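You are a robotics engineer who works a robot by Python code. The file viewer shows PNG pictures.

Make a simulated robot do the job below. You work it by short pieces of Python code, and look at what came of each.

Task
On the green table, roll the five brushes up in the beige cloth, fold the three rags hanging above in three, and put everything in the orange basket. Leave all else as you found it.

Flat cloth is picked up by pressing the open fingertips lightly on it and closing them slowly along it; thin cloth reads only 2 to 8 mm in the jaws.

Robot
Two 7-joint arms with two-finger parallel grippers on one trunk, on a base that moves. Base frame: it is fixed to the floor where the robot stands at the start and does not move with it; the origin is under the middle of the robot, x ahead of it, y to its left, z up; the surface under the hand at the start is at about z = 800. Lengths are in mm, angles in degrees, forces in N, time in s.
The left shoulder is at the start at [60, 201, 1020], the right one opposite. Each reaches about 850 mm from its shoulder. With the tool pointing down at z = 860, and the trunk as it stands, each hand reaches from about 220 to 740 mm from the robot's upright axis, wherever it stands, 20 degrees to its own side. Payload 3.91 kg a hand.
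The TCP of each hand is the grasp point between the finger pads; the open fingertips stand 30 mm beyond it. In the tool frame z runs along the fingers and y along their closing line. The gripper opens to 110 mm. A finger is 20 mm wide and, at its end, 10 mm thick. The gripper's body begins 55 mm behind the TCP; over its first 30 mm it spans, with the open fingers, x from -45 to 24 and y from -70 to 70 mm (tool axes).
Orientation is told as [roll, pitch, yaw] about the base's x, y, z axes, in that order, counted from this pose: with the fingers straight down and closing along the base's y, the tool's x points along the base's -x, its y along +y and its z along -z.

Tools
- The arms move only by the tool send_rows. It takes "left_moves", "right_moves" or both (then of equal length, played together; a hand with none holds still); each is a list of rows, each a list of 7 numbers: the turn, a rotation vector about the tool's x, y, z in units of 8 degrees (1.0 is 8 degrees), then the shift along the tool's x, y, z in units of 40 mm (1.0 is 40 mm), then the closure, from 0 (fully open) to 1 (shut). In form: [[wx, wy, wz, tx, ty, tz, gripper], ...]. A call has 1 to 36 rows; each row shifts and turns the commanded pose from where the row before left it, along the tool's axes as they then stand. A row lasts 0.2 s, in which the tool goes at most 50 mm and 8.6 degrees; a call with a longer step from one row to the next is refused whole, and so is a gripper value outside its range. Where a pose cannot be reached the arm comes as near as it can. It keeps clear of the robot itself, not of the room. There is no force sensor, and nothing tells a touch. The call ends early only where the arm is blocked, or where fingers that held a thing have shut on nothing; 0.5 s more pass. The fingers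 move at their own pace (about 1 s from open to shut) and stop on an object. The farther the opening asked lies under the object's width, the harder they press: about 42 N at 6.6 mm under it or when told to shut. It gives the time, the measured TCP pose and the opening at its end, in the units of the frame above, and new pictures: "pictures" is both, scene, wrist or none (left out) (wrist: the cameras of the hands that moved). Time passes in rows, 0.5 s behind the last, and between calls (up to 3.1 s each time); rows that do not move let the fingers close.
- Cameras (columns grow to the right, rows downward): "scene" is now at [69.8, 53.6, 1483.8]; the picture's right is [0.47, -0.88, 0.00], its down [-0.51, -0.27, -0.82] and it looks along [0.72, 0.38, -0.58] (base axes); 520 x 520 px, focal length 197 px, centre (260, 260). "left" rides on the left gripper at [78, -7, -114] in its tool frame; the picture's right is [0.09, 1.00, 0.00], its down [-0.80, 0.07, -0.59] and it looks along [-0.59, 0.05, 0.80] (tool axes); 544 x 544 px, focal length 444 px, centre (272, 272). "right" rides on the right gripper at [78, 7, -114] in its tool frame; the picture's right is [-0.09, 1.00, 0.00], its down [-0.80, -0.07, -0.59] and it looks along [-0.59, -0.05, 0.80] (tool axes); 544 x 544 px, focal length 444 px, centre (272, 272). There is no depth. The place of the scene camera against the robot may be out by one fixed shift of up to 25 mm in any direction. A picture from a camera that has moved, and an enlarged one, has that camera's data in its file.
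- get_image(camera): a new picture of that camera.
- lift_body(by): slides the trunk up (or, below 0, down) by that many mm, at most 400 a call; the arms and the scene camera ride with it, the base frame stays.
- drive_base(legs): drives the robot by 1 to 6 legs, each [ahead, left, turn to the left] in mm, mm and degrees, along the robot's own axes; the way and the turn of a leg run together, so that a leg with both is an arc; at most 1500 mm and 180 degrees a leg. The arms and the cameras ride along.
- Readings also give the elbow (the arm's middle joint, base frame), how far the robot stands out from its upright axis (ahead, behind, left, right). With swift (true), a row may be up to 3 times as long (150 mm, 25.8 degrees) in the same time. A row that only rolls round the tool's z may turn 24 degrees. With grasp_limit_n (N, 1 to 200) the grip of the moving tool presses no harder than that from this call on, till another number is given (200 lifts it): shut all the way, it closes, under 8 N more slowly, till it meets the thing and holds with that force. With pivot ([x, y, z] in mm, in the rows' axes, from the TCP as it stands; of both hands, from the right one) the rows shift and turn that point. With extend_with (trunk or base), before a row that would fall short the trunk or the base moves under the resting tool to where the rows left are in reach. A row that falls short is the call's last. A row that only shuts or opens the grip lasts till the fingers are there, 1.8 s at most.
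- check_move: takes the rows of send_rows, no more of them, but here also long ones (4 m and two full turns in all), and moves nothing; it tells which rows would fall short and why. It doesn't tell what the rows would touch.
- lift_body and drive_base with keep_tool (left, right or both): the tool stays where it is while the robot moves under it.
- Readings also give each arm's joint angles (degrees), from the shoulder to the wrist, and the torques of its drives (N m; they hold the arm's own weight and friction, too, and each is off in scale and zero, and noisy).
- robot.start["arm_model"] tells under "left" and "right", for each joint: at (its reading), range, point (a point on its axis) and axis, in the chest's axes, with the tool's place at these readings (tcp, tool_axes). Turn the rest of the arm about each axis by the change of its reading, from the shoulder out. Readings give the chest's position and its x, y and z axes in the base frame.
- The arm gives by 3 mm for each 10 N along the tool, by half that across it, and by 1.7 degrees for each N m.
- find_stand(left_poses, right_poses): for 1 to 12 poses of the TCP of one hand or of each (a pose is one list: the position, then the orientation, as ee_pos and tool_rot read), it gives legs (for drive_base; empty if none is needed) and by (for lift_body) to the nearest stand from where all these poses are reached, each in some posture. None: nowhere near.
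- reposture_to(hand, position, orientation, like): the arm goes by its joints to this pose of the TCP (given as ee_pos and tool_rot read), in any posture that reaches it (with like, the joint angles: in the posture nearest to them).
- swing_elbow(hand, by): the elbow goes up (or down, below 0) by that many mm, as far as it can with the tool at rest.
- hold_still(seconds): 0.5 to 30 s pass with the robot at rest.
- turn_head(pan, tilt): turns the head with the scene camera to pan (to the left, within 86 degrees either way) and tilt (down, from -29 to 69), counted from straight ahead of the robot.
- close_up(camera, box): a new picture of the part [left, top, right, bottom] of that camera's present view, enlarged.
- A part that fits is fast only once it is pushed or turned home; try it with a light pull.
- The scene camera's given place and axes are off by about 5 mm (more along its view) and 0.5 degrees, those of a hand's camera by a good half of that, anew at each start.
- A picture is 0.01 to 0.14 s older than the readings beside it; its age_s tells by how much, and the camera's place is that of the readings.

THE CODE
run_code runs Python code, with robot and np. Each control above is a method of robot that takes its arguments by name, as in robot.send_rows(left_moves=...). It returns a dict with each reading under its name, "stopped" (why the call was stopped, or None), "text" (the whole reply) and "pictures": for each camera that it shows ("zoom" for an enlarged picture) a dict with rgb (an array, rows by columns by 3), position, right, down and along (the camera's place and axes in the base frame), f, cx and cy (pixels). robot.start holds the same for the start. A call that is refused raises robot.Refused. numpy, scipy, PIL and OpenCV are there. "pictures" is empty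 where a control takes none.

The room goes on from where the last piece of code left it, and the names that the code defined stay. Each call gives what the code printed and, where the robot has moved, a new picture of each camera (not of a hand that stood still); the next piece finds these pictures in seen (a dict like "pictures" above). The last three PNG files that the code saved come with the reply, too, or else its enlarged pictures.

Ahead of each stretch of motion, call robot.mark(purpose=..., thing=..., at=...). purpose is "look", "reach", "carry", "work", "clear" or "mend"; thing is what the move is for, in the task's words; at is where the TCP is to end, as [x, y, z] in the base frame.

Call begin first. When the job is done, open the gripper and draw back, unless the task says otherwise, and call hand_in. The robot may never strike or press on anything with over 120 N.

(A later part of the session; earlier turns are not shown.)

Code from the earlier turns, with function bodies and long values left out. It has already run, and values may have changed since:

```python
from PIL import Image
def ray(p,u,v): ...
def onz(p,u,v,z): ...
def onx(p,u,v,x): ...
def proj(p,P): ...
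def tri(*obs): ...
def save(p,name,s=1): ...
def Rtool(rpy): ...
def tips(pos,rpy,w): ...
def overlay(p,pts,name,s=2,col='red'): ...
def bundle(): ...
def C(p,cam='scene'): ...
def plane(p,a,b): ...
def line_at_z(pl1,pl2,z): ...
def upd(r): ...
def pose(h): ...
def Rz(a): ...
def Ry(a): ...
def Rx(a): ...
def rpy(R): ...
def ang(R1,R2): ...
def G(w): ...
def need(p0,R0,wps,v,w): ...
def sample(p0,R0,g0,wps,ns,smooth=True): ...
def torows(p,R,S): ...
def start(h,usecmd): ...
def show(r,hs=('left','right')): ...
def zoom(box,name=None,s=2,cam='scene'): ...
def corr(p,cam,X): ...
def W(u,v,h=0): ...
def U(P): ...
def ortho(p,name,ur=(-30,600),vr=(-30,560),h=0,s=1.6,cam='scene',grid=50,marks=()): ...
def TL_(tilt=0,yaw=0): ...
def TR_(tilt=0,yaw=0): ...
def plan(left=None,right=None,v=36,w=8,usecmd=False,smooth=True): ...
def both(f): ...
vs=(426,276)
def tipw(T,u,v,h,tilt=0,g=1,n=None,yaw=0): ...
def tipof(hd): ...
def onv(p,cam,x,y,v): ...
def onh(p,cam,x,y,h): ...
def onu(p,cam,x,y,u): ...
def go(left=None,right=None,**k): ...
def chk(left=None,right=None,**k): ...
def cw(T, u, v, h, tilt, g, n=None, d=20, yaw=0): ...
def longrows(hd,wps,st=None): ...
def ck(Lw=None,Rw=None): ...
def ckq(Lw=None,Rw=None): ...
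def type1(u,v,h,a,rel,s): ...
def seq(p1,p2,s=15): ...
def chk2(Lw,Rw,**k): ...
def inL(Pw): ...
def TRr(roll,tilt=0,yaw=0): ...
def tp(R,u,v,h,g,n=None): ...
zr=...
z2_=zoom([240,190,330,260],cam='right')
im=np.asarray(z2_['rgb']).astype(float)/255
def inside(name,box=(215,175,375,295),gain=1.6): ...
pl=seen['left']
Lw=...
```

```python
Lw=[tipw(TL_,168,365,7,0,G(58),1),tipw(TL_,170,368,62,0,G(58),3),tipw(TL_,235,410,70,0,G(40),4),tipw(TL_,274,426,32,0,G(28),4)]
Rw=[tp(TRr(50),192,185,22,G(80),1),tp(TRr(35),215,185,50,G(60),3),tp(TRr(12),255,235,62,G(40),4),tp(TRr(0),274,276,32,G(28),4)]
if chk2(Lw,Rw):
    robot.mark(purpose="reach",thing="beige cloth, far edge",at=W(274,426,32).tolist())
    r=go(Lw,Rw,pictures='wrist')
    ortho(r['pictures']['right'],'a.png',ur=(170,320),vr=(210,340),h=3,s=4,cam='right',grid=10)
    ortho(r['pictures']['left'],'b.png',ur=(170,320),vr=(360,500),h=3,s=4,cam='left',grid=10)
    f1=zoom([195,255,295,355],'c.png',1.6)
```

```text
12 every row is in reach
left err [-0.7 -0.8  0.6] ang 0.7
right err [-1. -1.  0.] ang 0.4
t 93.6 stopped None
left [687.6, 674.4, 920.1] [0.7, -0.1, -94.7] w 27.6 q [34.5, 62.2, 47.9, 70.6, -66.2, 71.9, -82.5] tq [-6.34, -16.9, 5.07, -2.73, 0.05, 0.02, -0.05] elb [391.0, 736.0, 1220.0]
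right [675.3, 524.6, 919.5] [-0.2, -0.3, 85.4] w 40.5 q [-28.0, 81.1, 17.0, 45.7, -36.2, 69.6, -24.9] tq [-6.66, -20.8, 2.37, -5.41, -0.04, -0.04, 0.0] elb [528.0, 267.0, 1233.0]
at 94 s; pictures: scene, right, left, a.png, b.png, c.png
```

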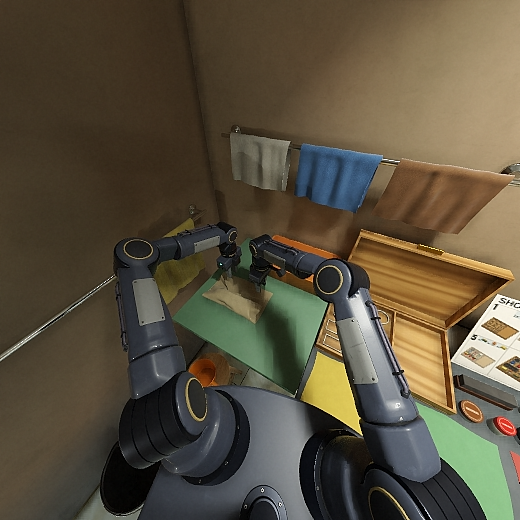

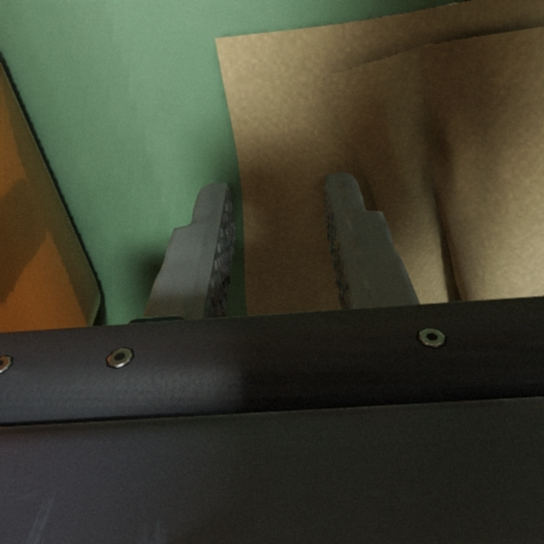

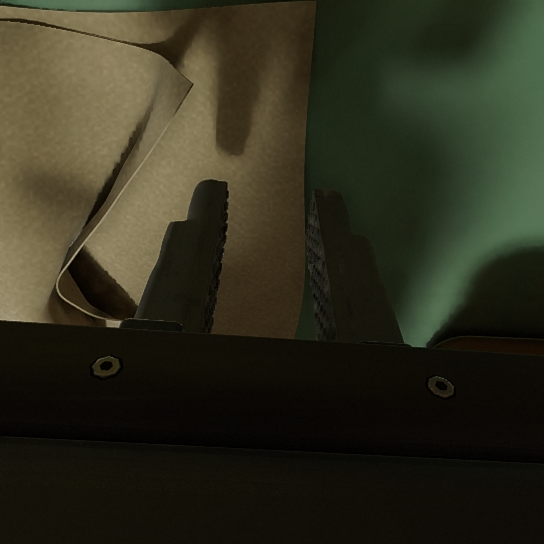

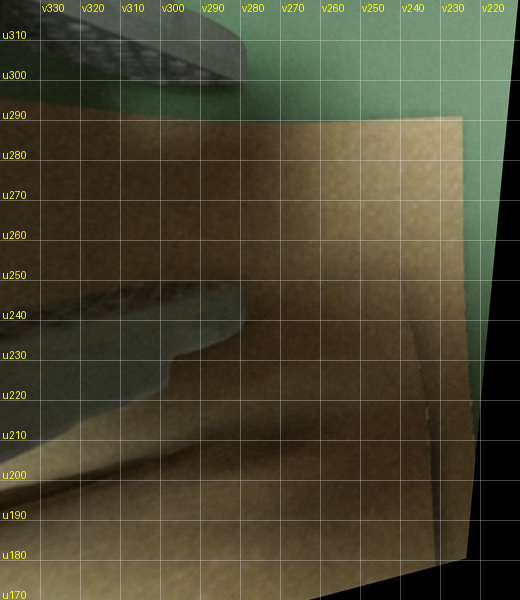

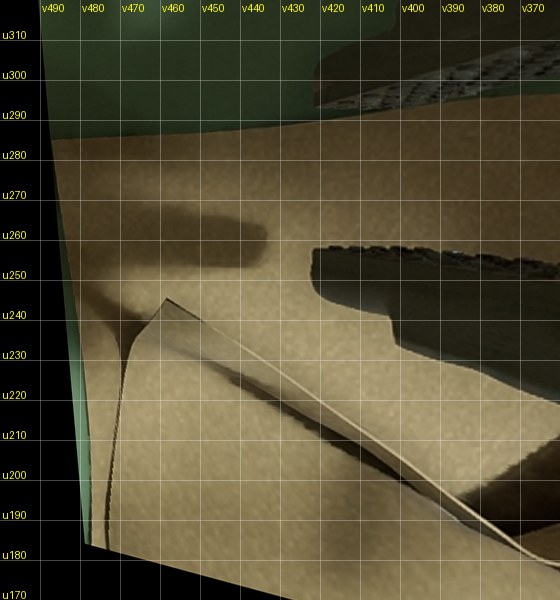

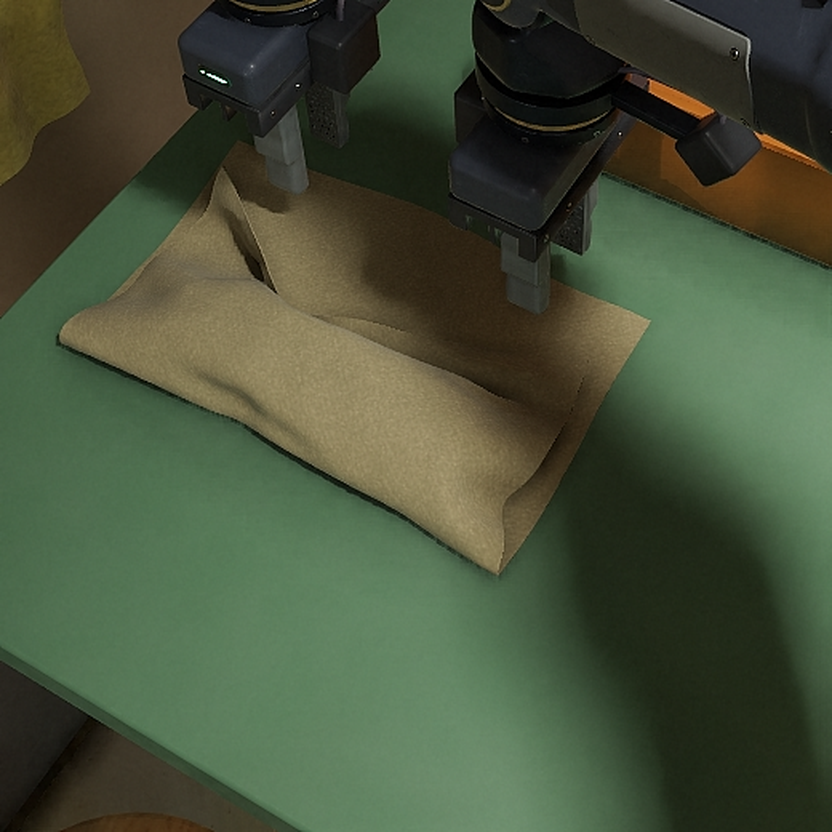

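```python
def pinch_rows(T,u,v,w,hp=0.8,tilt=0,yaw=0):
    return [tipw(T,u,v,7,tilt,G(w),3,yaw),tipw(T,u,v,hp,tilt,G(w),2,yaw),tipw(T,u,v,hp,tilt,G(w*0.6),1,yaw),tipw(T,u,v,hp,tilt,1,1,yaw)]
Lw=pinch_rows(TL_,272,426,27);Rw=pinch_rows(TR_,272,276,27)
print(robot.get_image(camera='right')['text'][:200])
robot.mark(purpose="reach",thing="beige cloth, far edge",at=Lw[-1][0].tolist())
r=go(Lw,Rw,grasp_limit_n=20,smooth=False)
```

```text
taken
left err [ 0.  -0.8  2.9] ang 0.6
right err [-0.1 -0.4  2.8] ang 0.6
t 98.0 stopped None
left [686.3, 674.5, 891.2] [0.5, -0.3, -94.8] w 1.8 q [35.1, 65.3, 47.0, 70.2, -68.3, 69.8, -82.3] tq [-4.96, -15.73, 3.83, -2.34, -0.22, -0.2, -0.02] elb [396.0, 738.0, 1201.9]
right [674.2, 525.4, 891.1] [-0.3, -0.5, 85.2] w 1.8 q [-27.5, 83.8, 16.2, 45.5, -36.5, 66.6, -24.5] tq [-5.11, -17.36, 1.6, -3.97, -0.02, 0.06, -0.03] elb [530.0, 271.0, 1218.0]
at 98 s; pictures: scene, right, left
```

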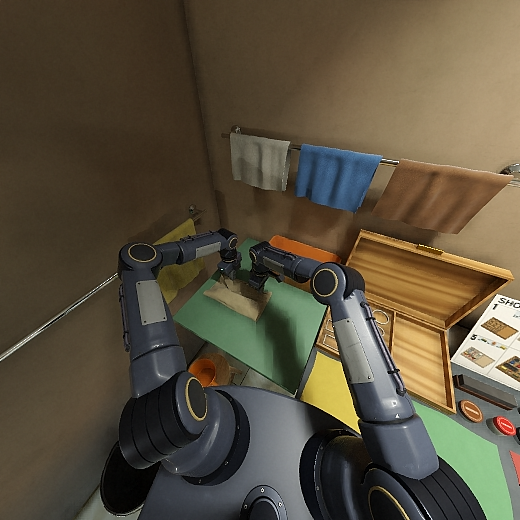

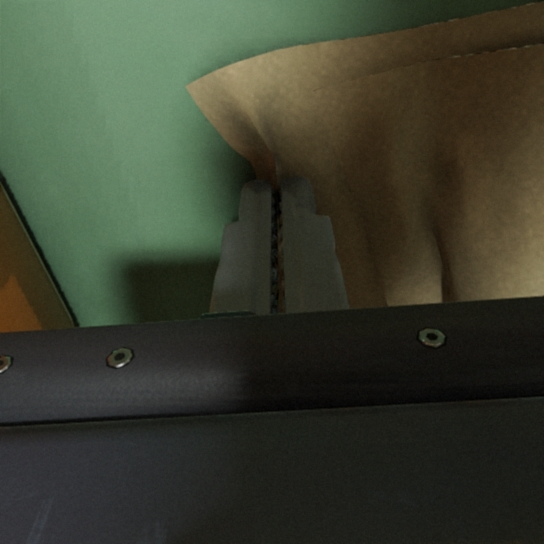

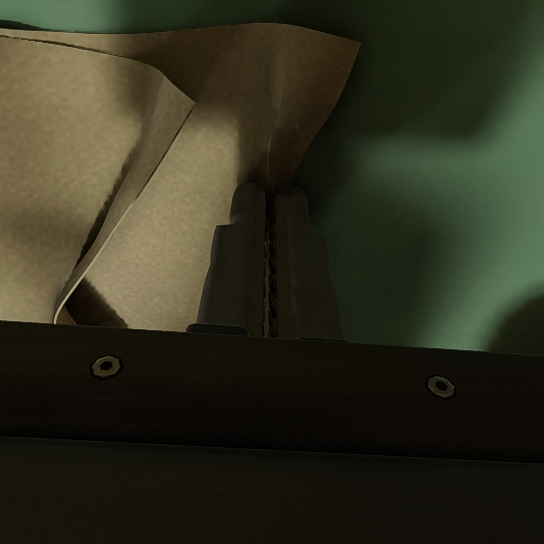

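```python
path=[(269,22,0,2),(255,50,0,2),(234,73,0,3),(220,95,0,4)]
Lw,Rw=both(lambda T,i:[tipw(T,u,vs[i],h,t,1,n) for u,h,t,n in path])
robot.mark(purpose="work",thing="brushes in the beige cloth",at=Lw[-1][0].tolist())
r=go(Lw,Rw)
f1=zoom([195,255,295,355],'c.png',2)
```

```text
left err [-1.5 -0.9  0. ] ang 0.6
right err [-0.7 -1.   0.3] ang 0.6
t 100.7 stopped None
left [633.0, 678.6, 982.5] [0.5, -0.3, -94.8] w 1.8 q [41.4, 50.5, 52.9, 83.2, -61.5, 74.0, -81.1] tq [-5.17, -16.52, 5.23, -3.46, -0.06, 0.03, 0.02] elb [337.0, 749.0, 1272.0]
right [621.7, 529.0, 982.8] [-0.2, -0.5, 85.2] w 1.8 q [-31.3, 70.9, 19.5, 57.6, -35.8, 70.5, -17.2] tq [-5.34, -18.82, 2.61, -5.94, -0.01, 0.25, -0.04] elb [508.0, 251.0, 1290.0]
at 101 s; pictures: scene, right, left, c.png
```

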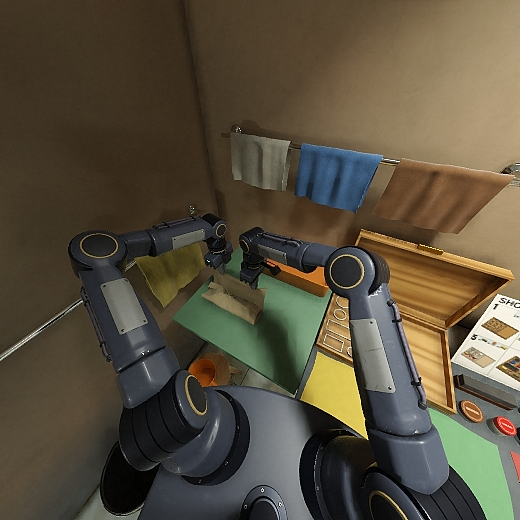

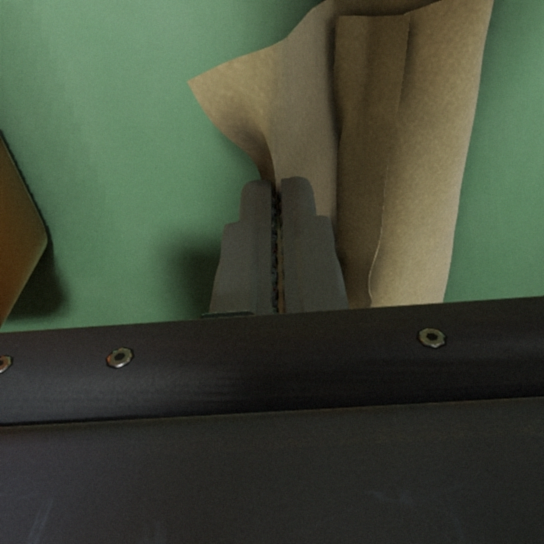

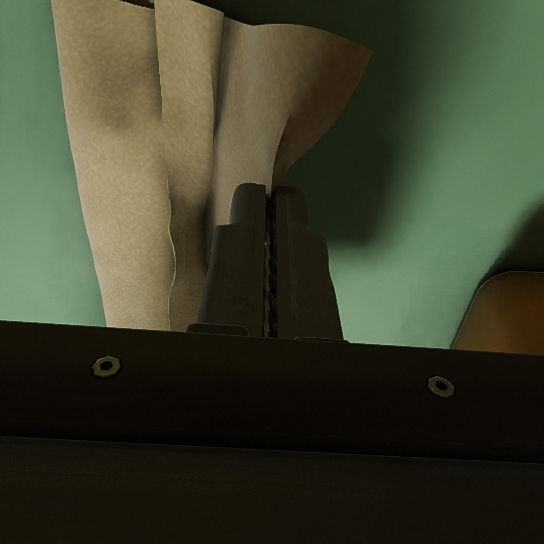

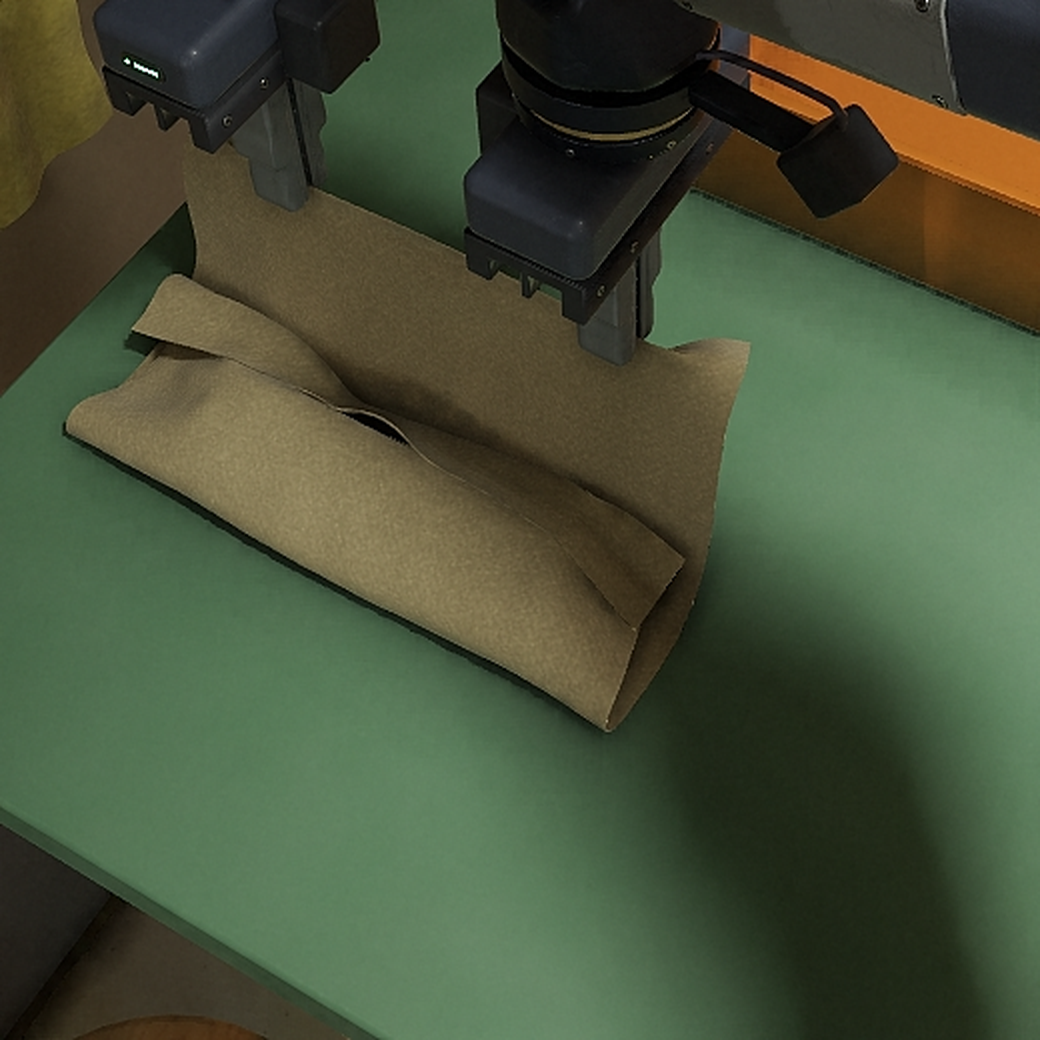

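```python
print('rear fold',onh(f1,'scene',608/2,730/2,2),onh(f1,'scene',66/2,432/2,2),onh(f1,'scene',330/2,585/2,3))
path=[(196,98,-4,2),(166,90,-12,2),(140,70,-22,3),(126,46,-30,3),(121,27,-35,3)]
Lw,Rw=both(lambda T,i:[tipw(T,u,vs[i],h,t,1,n) for u,h,t,n in path])
if chk2(Lw,Rw):
    robot.mark(purpose="work",thing="brushes in the beige cloth",at=Lw[-1][0].tolist())
    r=go(Lw,Rw)
    f1=zoom([190,260,290,360],'c.png',2)
```

```text
rear fold [124.8 221.8   2. ] [124.6 480.7   2. ] [121.5 344.7   3. ]
13 every row is in reach
left err [-0.3 -0.6 -0.4] ang 0.6
right err [-0.5 -0.2  0. ] ang 0.4
t 104.2 stopped None
left [518.3, 688.2, 908.7] [35.6, -0.1, -94.7] w 1.8 q [80.0, 45.3, 54.8, 124.1, -115.6, 19.6, -45.4] tq [-2.69, -12.4, 4.63, -0.98, -0.19, -0.42, -0.05] elb [173.0, 788.0, 1272.0]
right [506.1, 539.1, 909.1] [-35.0, -0.4, 85.4] w 1.8 q [-63.3, 73.8, -2.5, 85.0, -60.1, 49.0, 33.5] tq [-2.72, -17.81, 0.13, -4.53, -0.39, 0.34, -0.03] elb [361.0, 348.0, 1319.0]
at 104 s; pictures: scene, right, left, c.png
```

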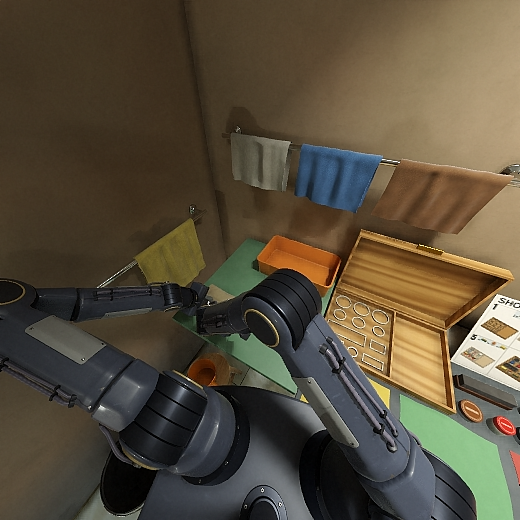

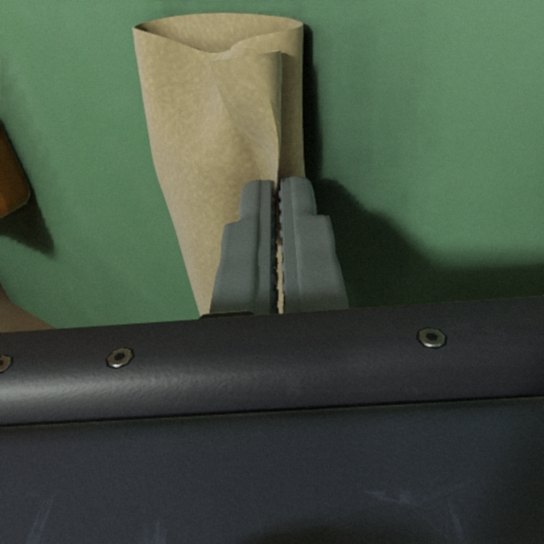

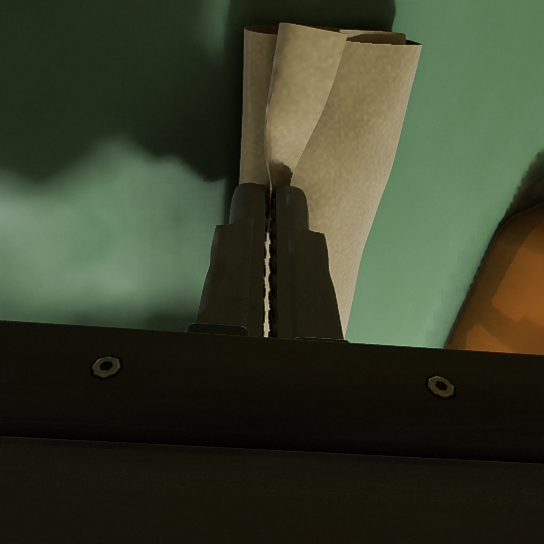

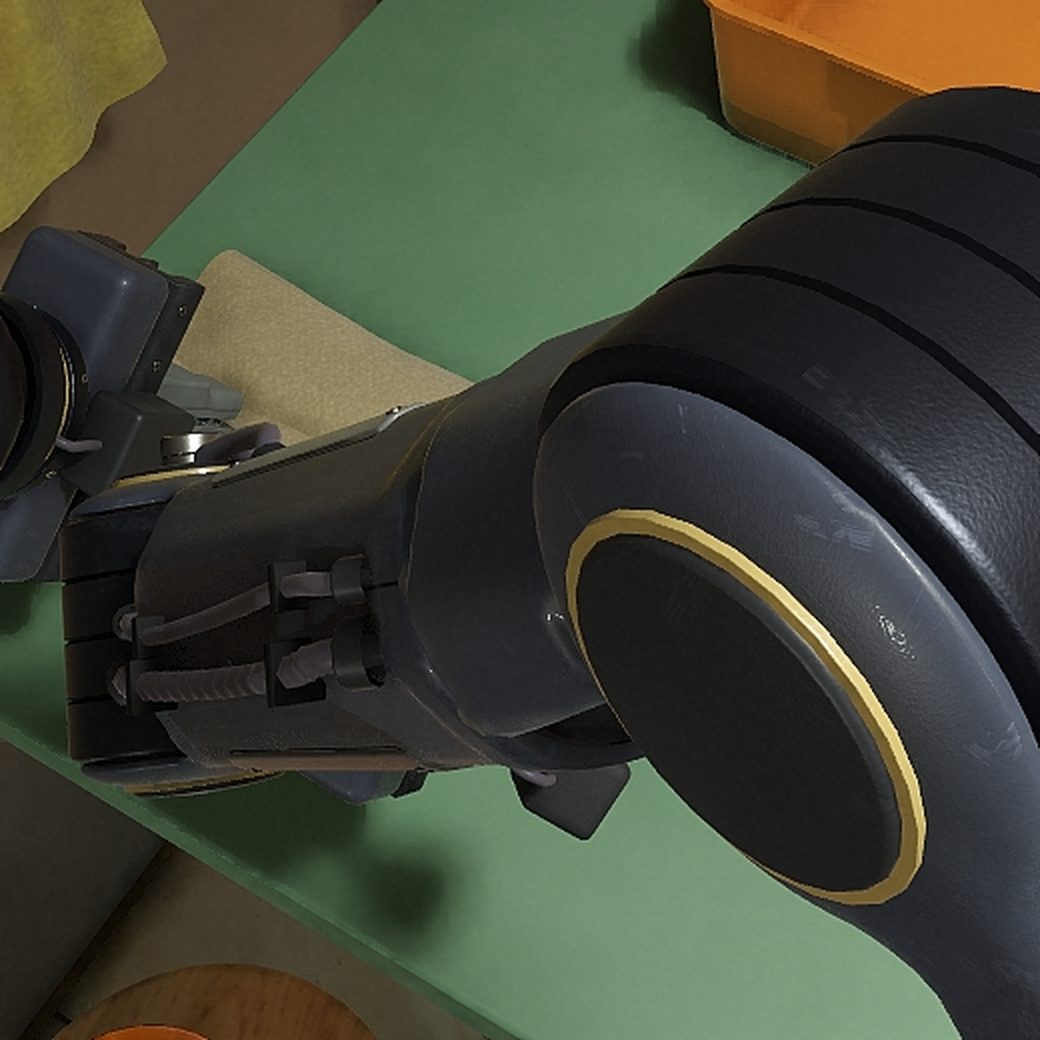

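```python
pr,pl=seen['right'],seen['left']
for h in (5,15,25):
    print(h,'R rear',onh(pr,'right',304,25,h)[:2],onh(pr,'right',304,170,h)[:2],'front',onh(pr,'right',133,28,h)[:2],onh(pr,'right',153,165,h)[:2],onh(pr,'right',198,315,h)[:2])
    print(h,'L rear',onh(pl,'left',244,30,h)[:2],onh(pl,'left',240,180,h)[:2],'front',onh(pl,'left',421,45,h)[:2],onh(pl,'left',385,190,h)[:2],onh(pl,'left',348,335,h)[:2])
    print(h,'S front',[onh(f1,'scene',x/2,y/2,h)[:2] for x,y in ((237,252),(380,340),(470,383))])
zr=zoom([110,0,330,220],'a.png',1.6,cam='right');zl=zoom([220,0,440,220],'b.png',1.6,cam='left')
```

```text
5 R rear [119.4 222.4] [122.5 271.9] front [201.7 223.3] [212.8 284.9] [208.7 385.8]
5 L rear [121.2 478.7] [122.4 428.5] front [209.1 472.1] [210.5 405.3] [211.7 301.4]
5 S front [array([198.7, 480.2]), array([192.5, 399.3]), array([193.7, 354.8])]
15 R rear [113.2 220.7] [116.  266.6] front [189.3 221.5] [199.6 278.6] [195.8 372. ]
15 L rear [114.8 480.5] [115.8 434.1] front [195.8 474.4] [197.1 412.7] [198.2 316.9]
15 S front [array([193.4, 473.7]), array([187.3, 394. ]), array([188.5, 350.1])]
25 R rear [106.9 219.1] [109.6 261.3] front [177.  219.8] [186.5 272.3] [183.  358.3]
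25 L rear [108.3 482.2] [109.2 439.8] front [182.5 476.6] [183.7 420.2] [184.7 332.4]
25 S front [array([188.1, 467.3]), array([182.1, 388.7]), array([183.3, 345.5])]
at 108 s; pictures: a.png, b.png
```

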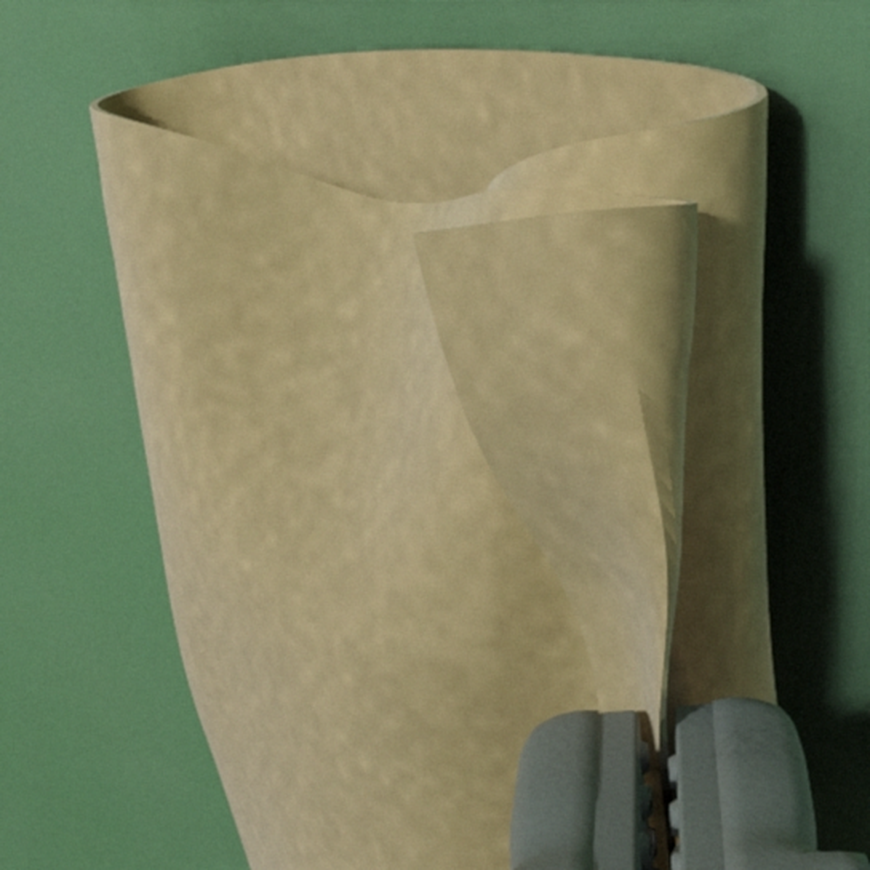

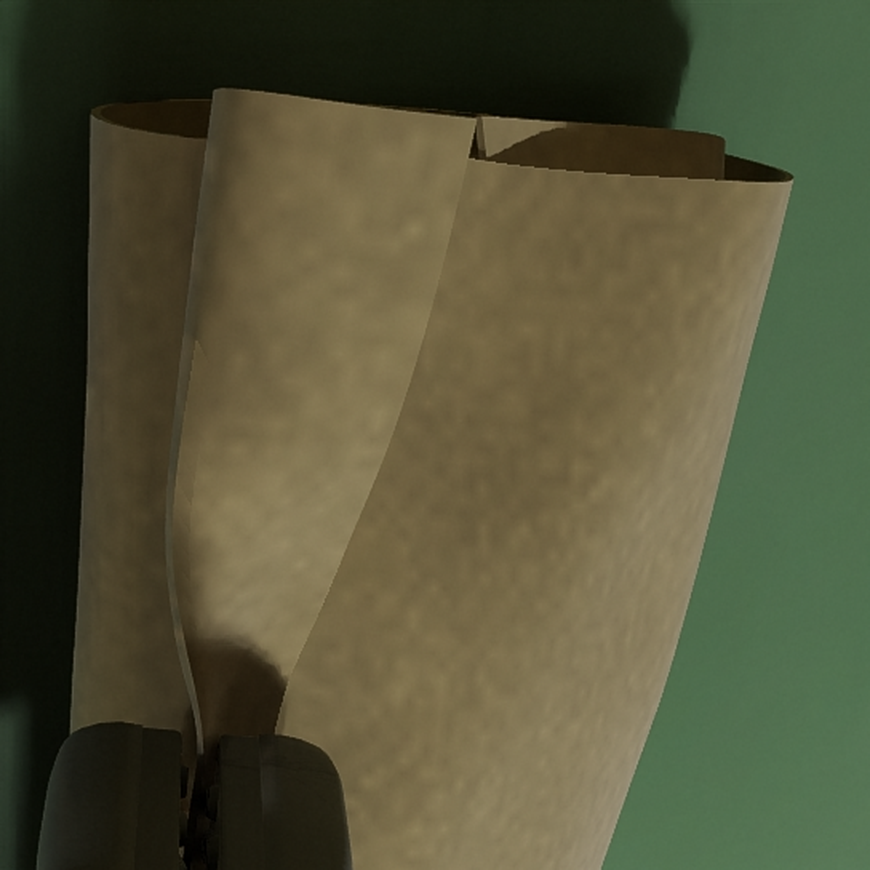

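```python
path=[(128,50,-30,2),(152,74,-20,2),(192,88,-10,2),(240,76,0,3),(270,45,0,2),(282,12,0,3)]
Lw,Rw=both(lambda T,i:[tipw(T,u,vs[i],h,t,1,n) for u,h,t,n in path])
if chk2(Lw,Rw):
    robot.mark(purpose="mend",thing="slack roll of the beige cloth",at=Lw[-1][0].tolist())
    r=go(Lw,Rw)
    f1=zoom([195,260,295,360],'c.png',2); ortho(f1,'a.png',ur=(100,330),vr=(200,500),h=15,s=3,grid=20)
```

```text
14 every row is in reach
left err [-0.3 -1.4  0.6] ang 0.6
right err [-0.8 -0.5  0. ] ang 0.5
t 114.8 stopped None
left [696.0, 673.1, 900.1] [0.6, 0.1, -94.7] w 1.6 q [32.0, 63.8, 43.3, 68.3, -64.6, 69.1, -83.5] tq [-5.5, -18.43, 4.65, -2.77, -0.12, -0.15, 0.0] elb [404.0, 727.0, 1215.0]
right [683.4, 524.5, 899.5] [-0.3, -0.4, 85.4] w 1.8 q [-27.5, 83.8, 16.3, 43.2, -36.2, 68.5, -26.1] tq [-6.17, -21.01, 2.26, -5.12, -0.03, 0.01, 0.01] elb [530.0, 271.0, 1218.0]
at 115 s; pictures: scene, right, left, c.png, a.png
```

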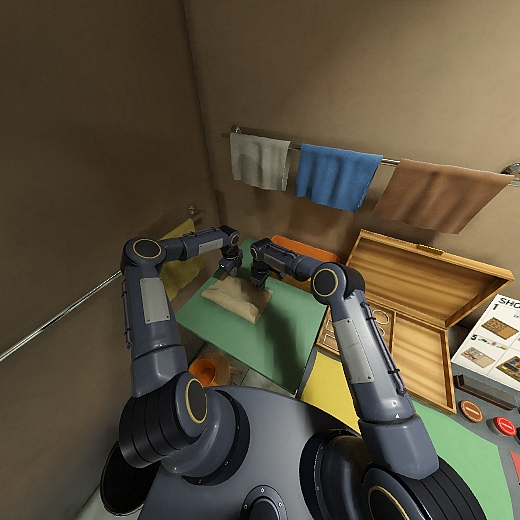

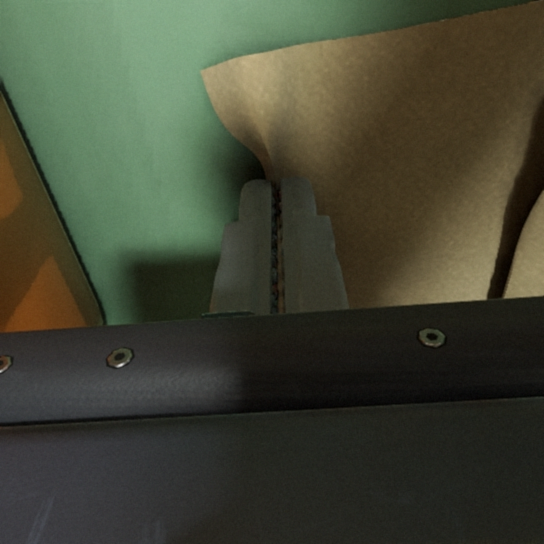

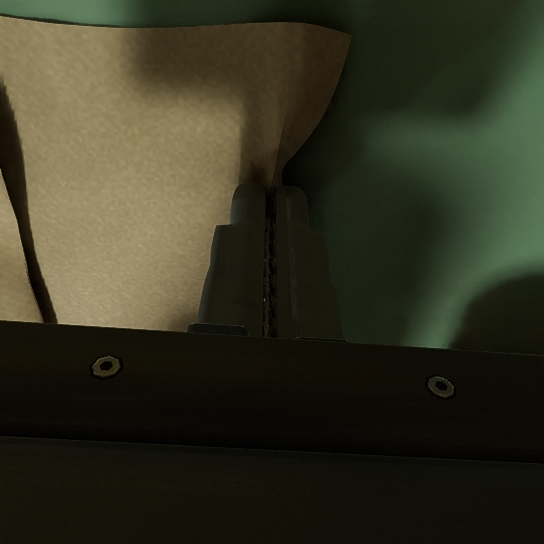

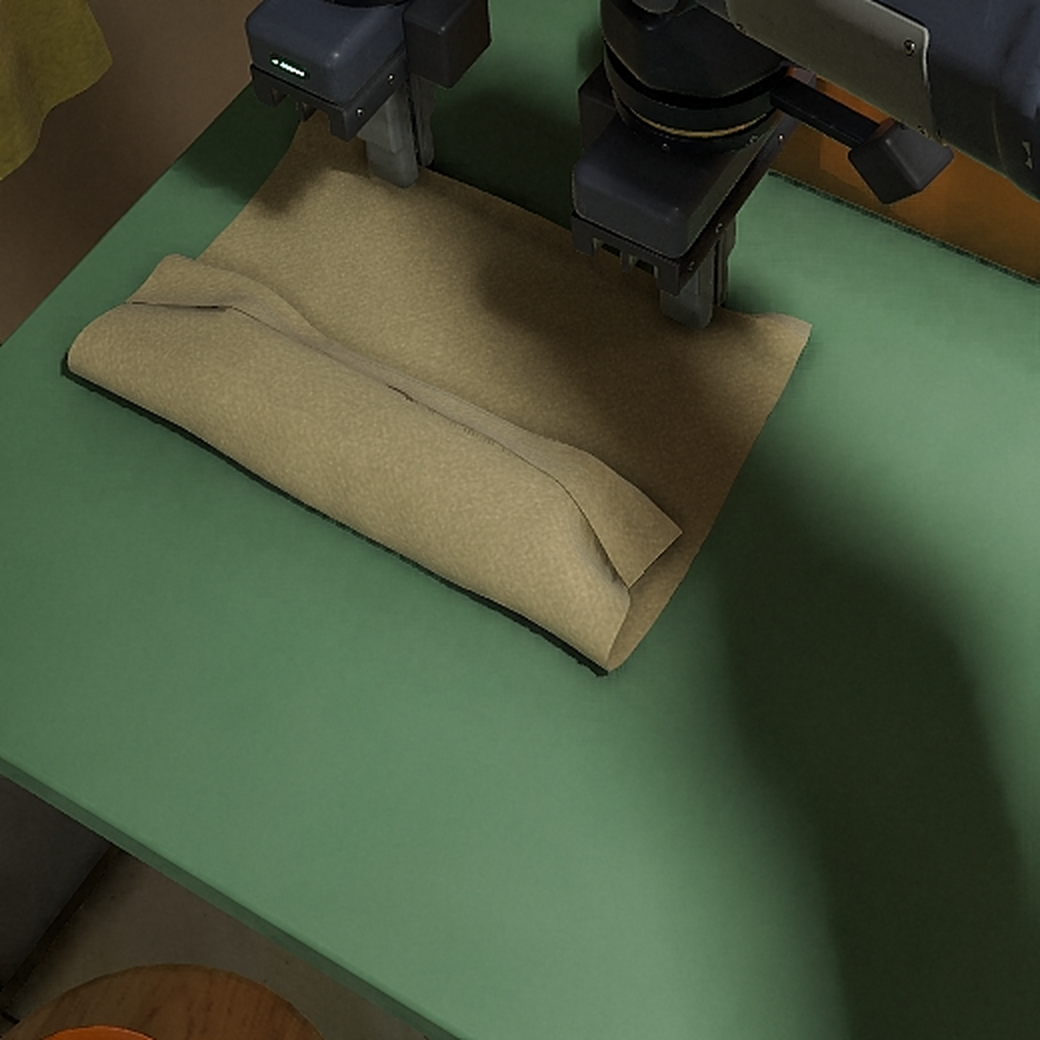

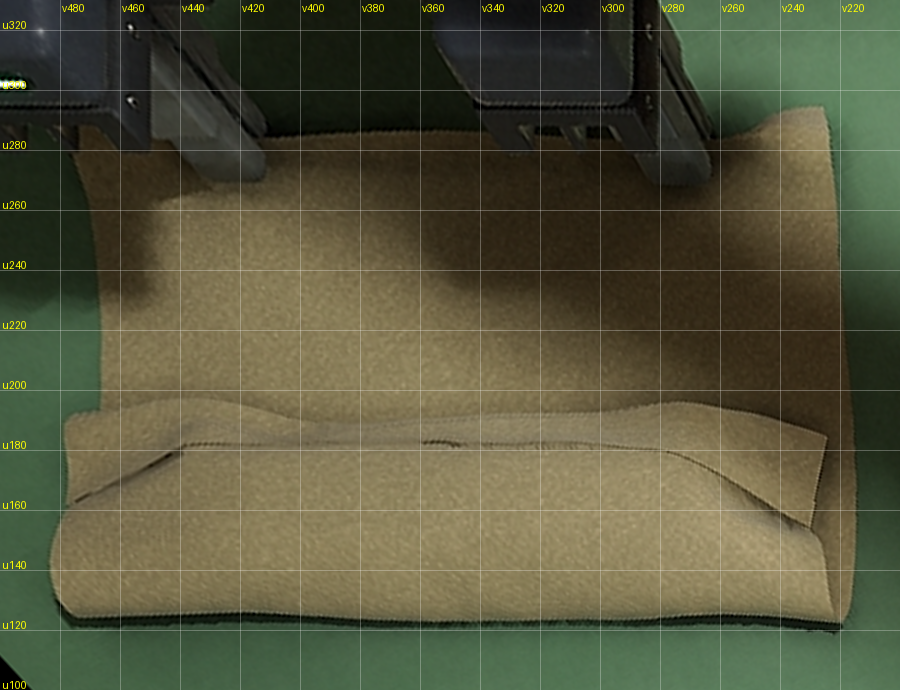

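```python
Lw=[tipw(TL_,282,426,7,0,1,1),tipw(TL_,282,426,7,0,G(26),1),tipw(TL_,275,424,48,0,G(40),2),tipw(TL_,200,390,62,0,G(80),4),tipw(TL_,161,374,40,0,G(90),3),tipw(TL_,161,374,7,0,G(90),3),tipw(TL_,144,374,7,0,G(46),7),tipw(TL_,144,374,7,0,1,1)]
Rw=[tipw(TR_,282,276,6,0,1,1)]
if chk2(Lw,Rw):
    robot.mark(purpose="mend",thing="brushes in the beige cloth",at=Lw[-1][0].tolist())
    r=go(Lw,Rw,grasp_limit_n=12)
    f1=zoom([195,260,295,360],'c.png',2)
```

```text
22 every row is in reach
left err [ 0.3 -0.8  0.2] ang 0.3
right err [-0.8 -0.9  0.3] ang 0.4
t 122.7 stopped None
left [554.8, 632.9, 894.7] [0.3, 0.1, -94.7] w 40.7 q [44.0, 49.3, 43.1, 105.5, -69.7, 55.3, -65.9] tq [-3.24, -12.97, 3.81, -1.96, 0.01, 0.14, -0.04] elb [325.0, 754.0, 1277.0]
right [683.4, 524.1, 893.8] [-0.3, -0.3, 85.4] w 1.8 q [-27.3, 84.5, 16.1, 43.0, -36.2, 68.1, -26.2] tq [-6.08, -20.42, 2.27, -5.74, 0.0, 0.01, -0.02] elb [531.0, 272.0, 1214.0]
at 123 s; pictures: scene, right, left, c.png
```

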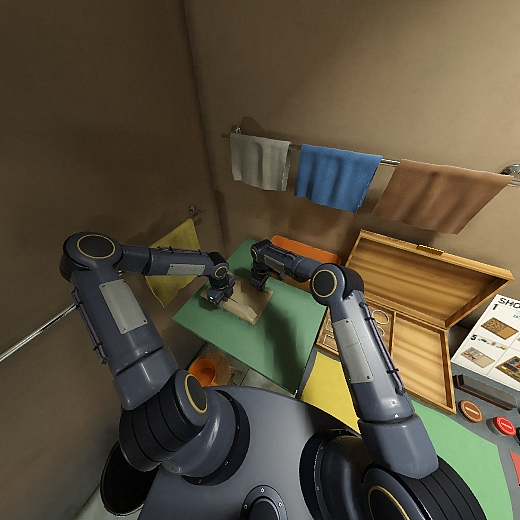

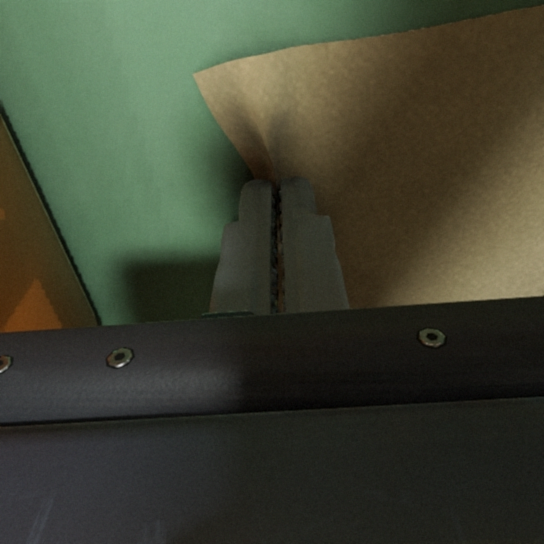

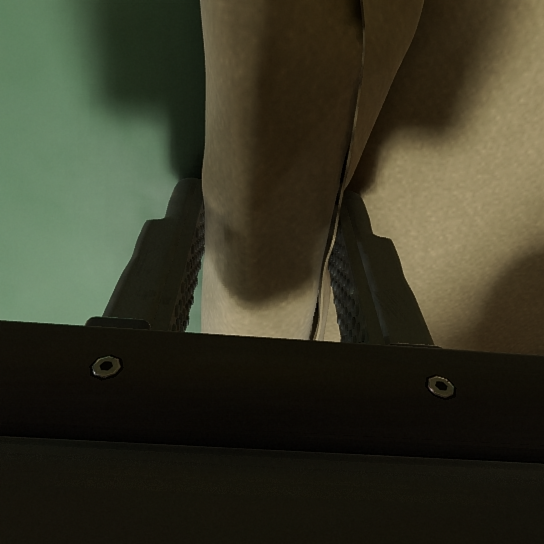

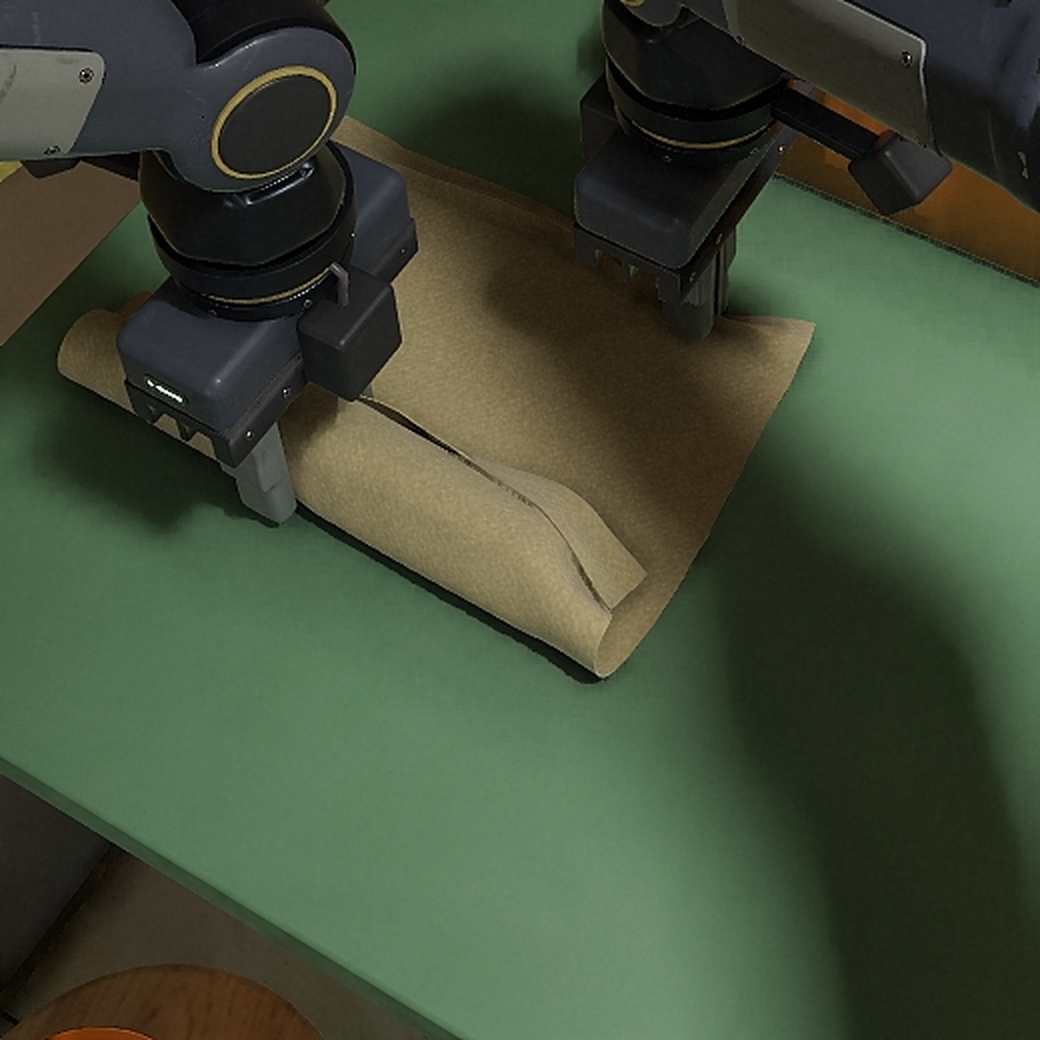

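```python
Lw=[tipw(TL_,144,374,7,0,G(50),1),tipw(TL_,145,375,58,0,G(50),3),tipw(TL_,225,408,66,0,G(36),3),tipw(TL_,290,426,30,0,G(27),4)]
if chk2(Lw,None):
    robot.mark(purpose="reach",thing="beige cloth, far edge",at=W(290,426,32).tolist())
    r=go(Lw,pictures='wrist')
    ortho(r['pictures']['left'],'b.png',ur=(220,340),vr=(360,500),h=3,s=4,cam='left',grid=10)
    f1=zoom([195,260,295,360],'c.png',2); ortho(f1,'a.png',ur=(100,330),vr=(200,500),h=15,s=3,grid=20)
```

```text
11 every row is in reach
left err [ 0.1 -1.7  1. ] ang 0.2
t 125.6 stopped None
left [704.3, 672.2, 918.5] [0.2, 0.1, -94.7] w 28.8 q [30.4, 63.2, 43.8, 65.6, -63.2, 72.0, -84.7] tq [-5.59, -18.34, 4.77, -2.89, -0.08, -0.12, 0.03] elb [408.0, 721.0, 1221.0]
at 126 s; pictures: scene, left, b.png, c.png, a.png
```

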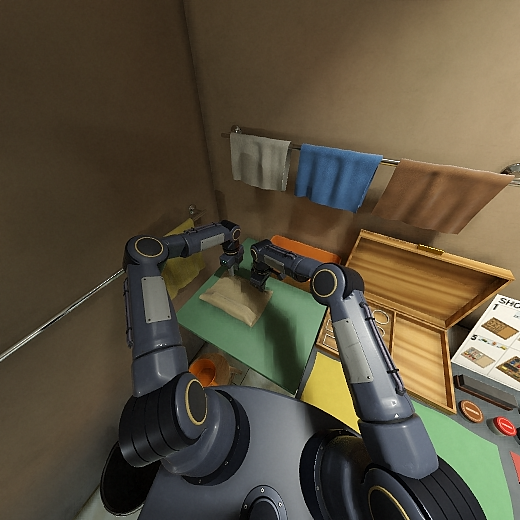

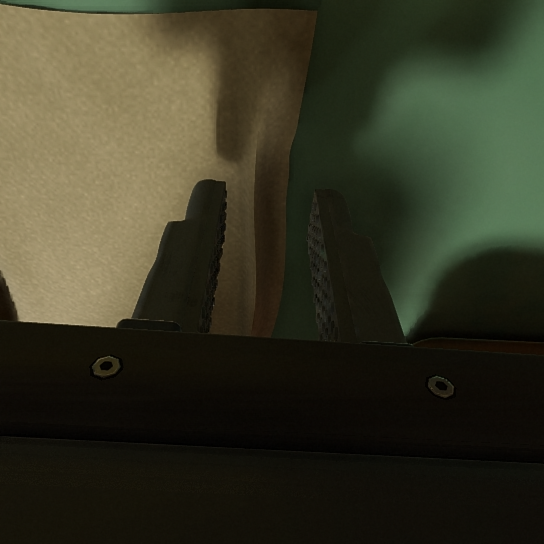

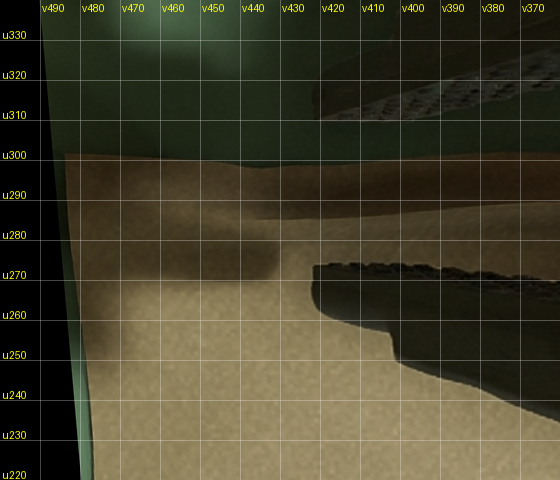

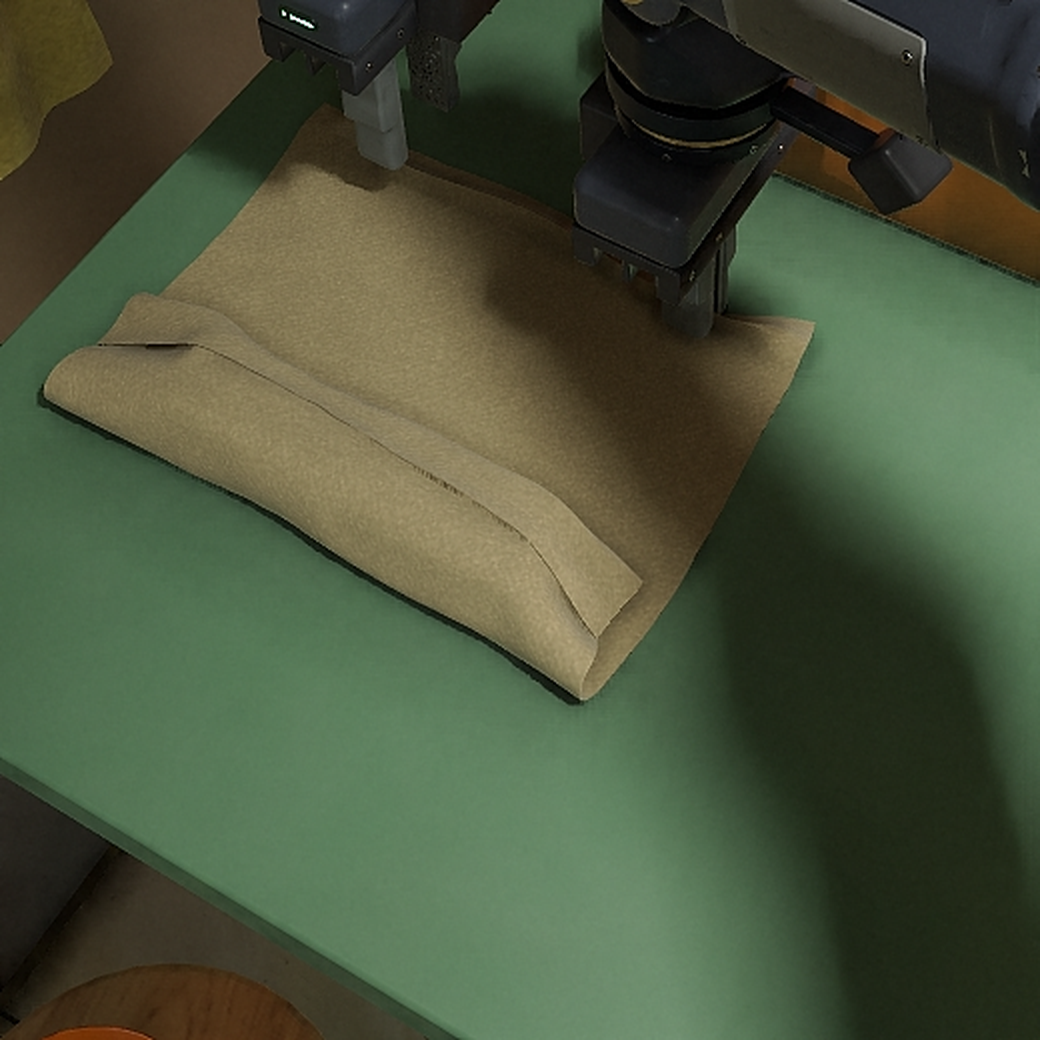

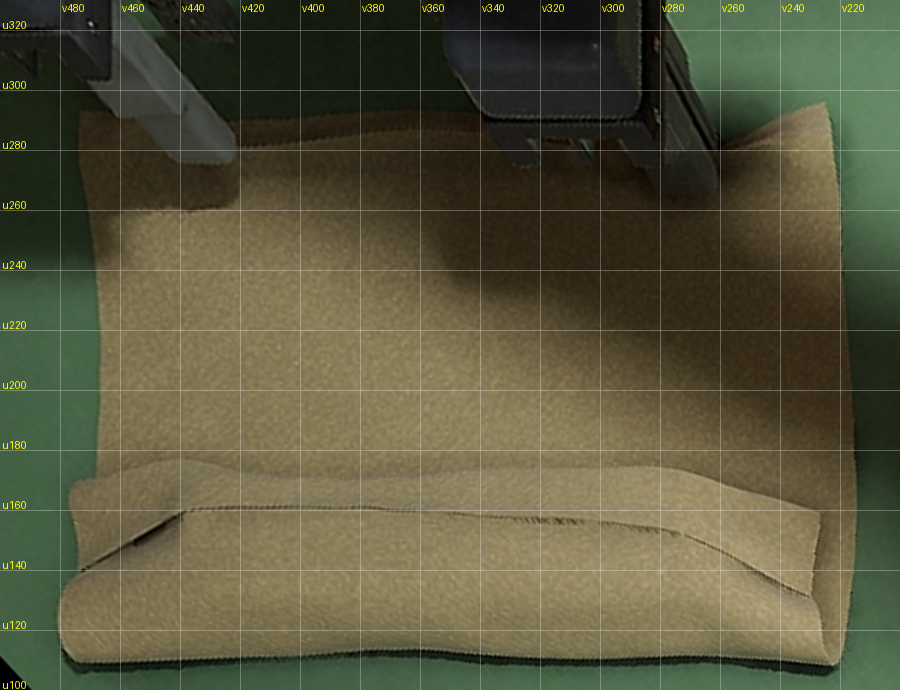

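```python
Lw=[tipw(TL_,290,426,30,0,G(27),1),tipw(TL_,287,445,26,0,G(27),2),tipw(TL_,284,467,16,0,G(27),2)]
Rw=[tipw(TR_,282,276,6,0,G(27),1),tipw(TR_,284,266,26,0,G(27),2),tipw(TR_,287,238,16,0,G(27),2)]
robot.mark(purpose="reach",thing="beige cloth, far corners",at=W(284,467,32).tolist())
r=go(Lw,Rw,pictures='wrist',grasp_limit_n=20)
ortho(r['pictures']['left'],'b.png',ur=(240,330),vr=(420,510),h=3,s=5,cam='left',grid=10)
ortho(r['pictures']['right'],'a.png',ur=(240,330),vr=(200,290),h=3,s=5,cam='right',grid=10)
```

```text
left err [-0.1 -0.8  0.6] ang 0.5
right err [-1.  -0.5 -0.1] ang 0.4
t 127.5 stopped None
left [701.4, 714.4, 904.1] [0.5, 0.1, -94.7] w 25.8 q [33.3, 64.6, 43.2, 61.4, -63.0, 71.2, -90.8] tq [-6.35, -18.03, 4.82, -3.28, 0.09, 0.03, -0.03] elb [401.0, 732.0, 1209.0]
right [685.2, 486.2, 903.4] [-0.3, -0.3, 85.4] w 26.9 q [-23.1, 77.8, 17.3, 54.2, -38.8, 64.6, -24.6] tq [-6.56, -19.27, 2.78, -5.48, 0.03, 0.11, -0.05] elb [543.0, 236.0, 1241.0]
at 127 s; pictures: scene, right, left, b.png, a.png
```

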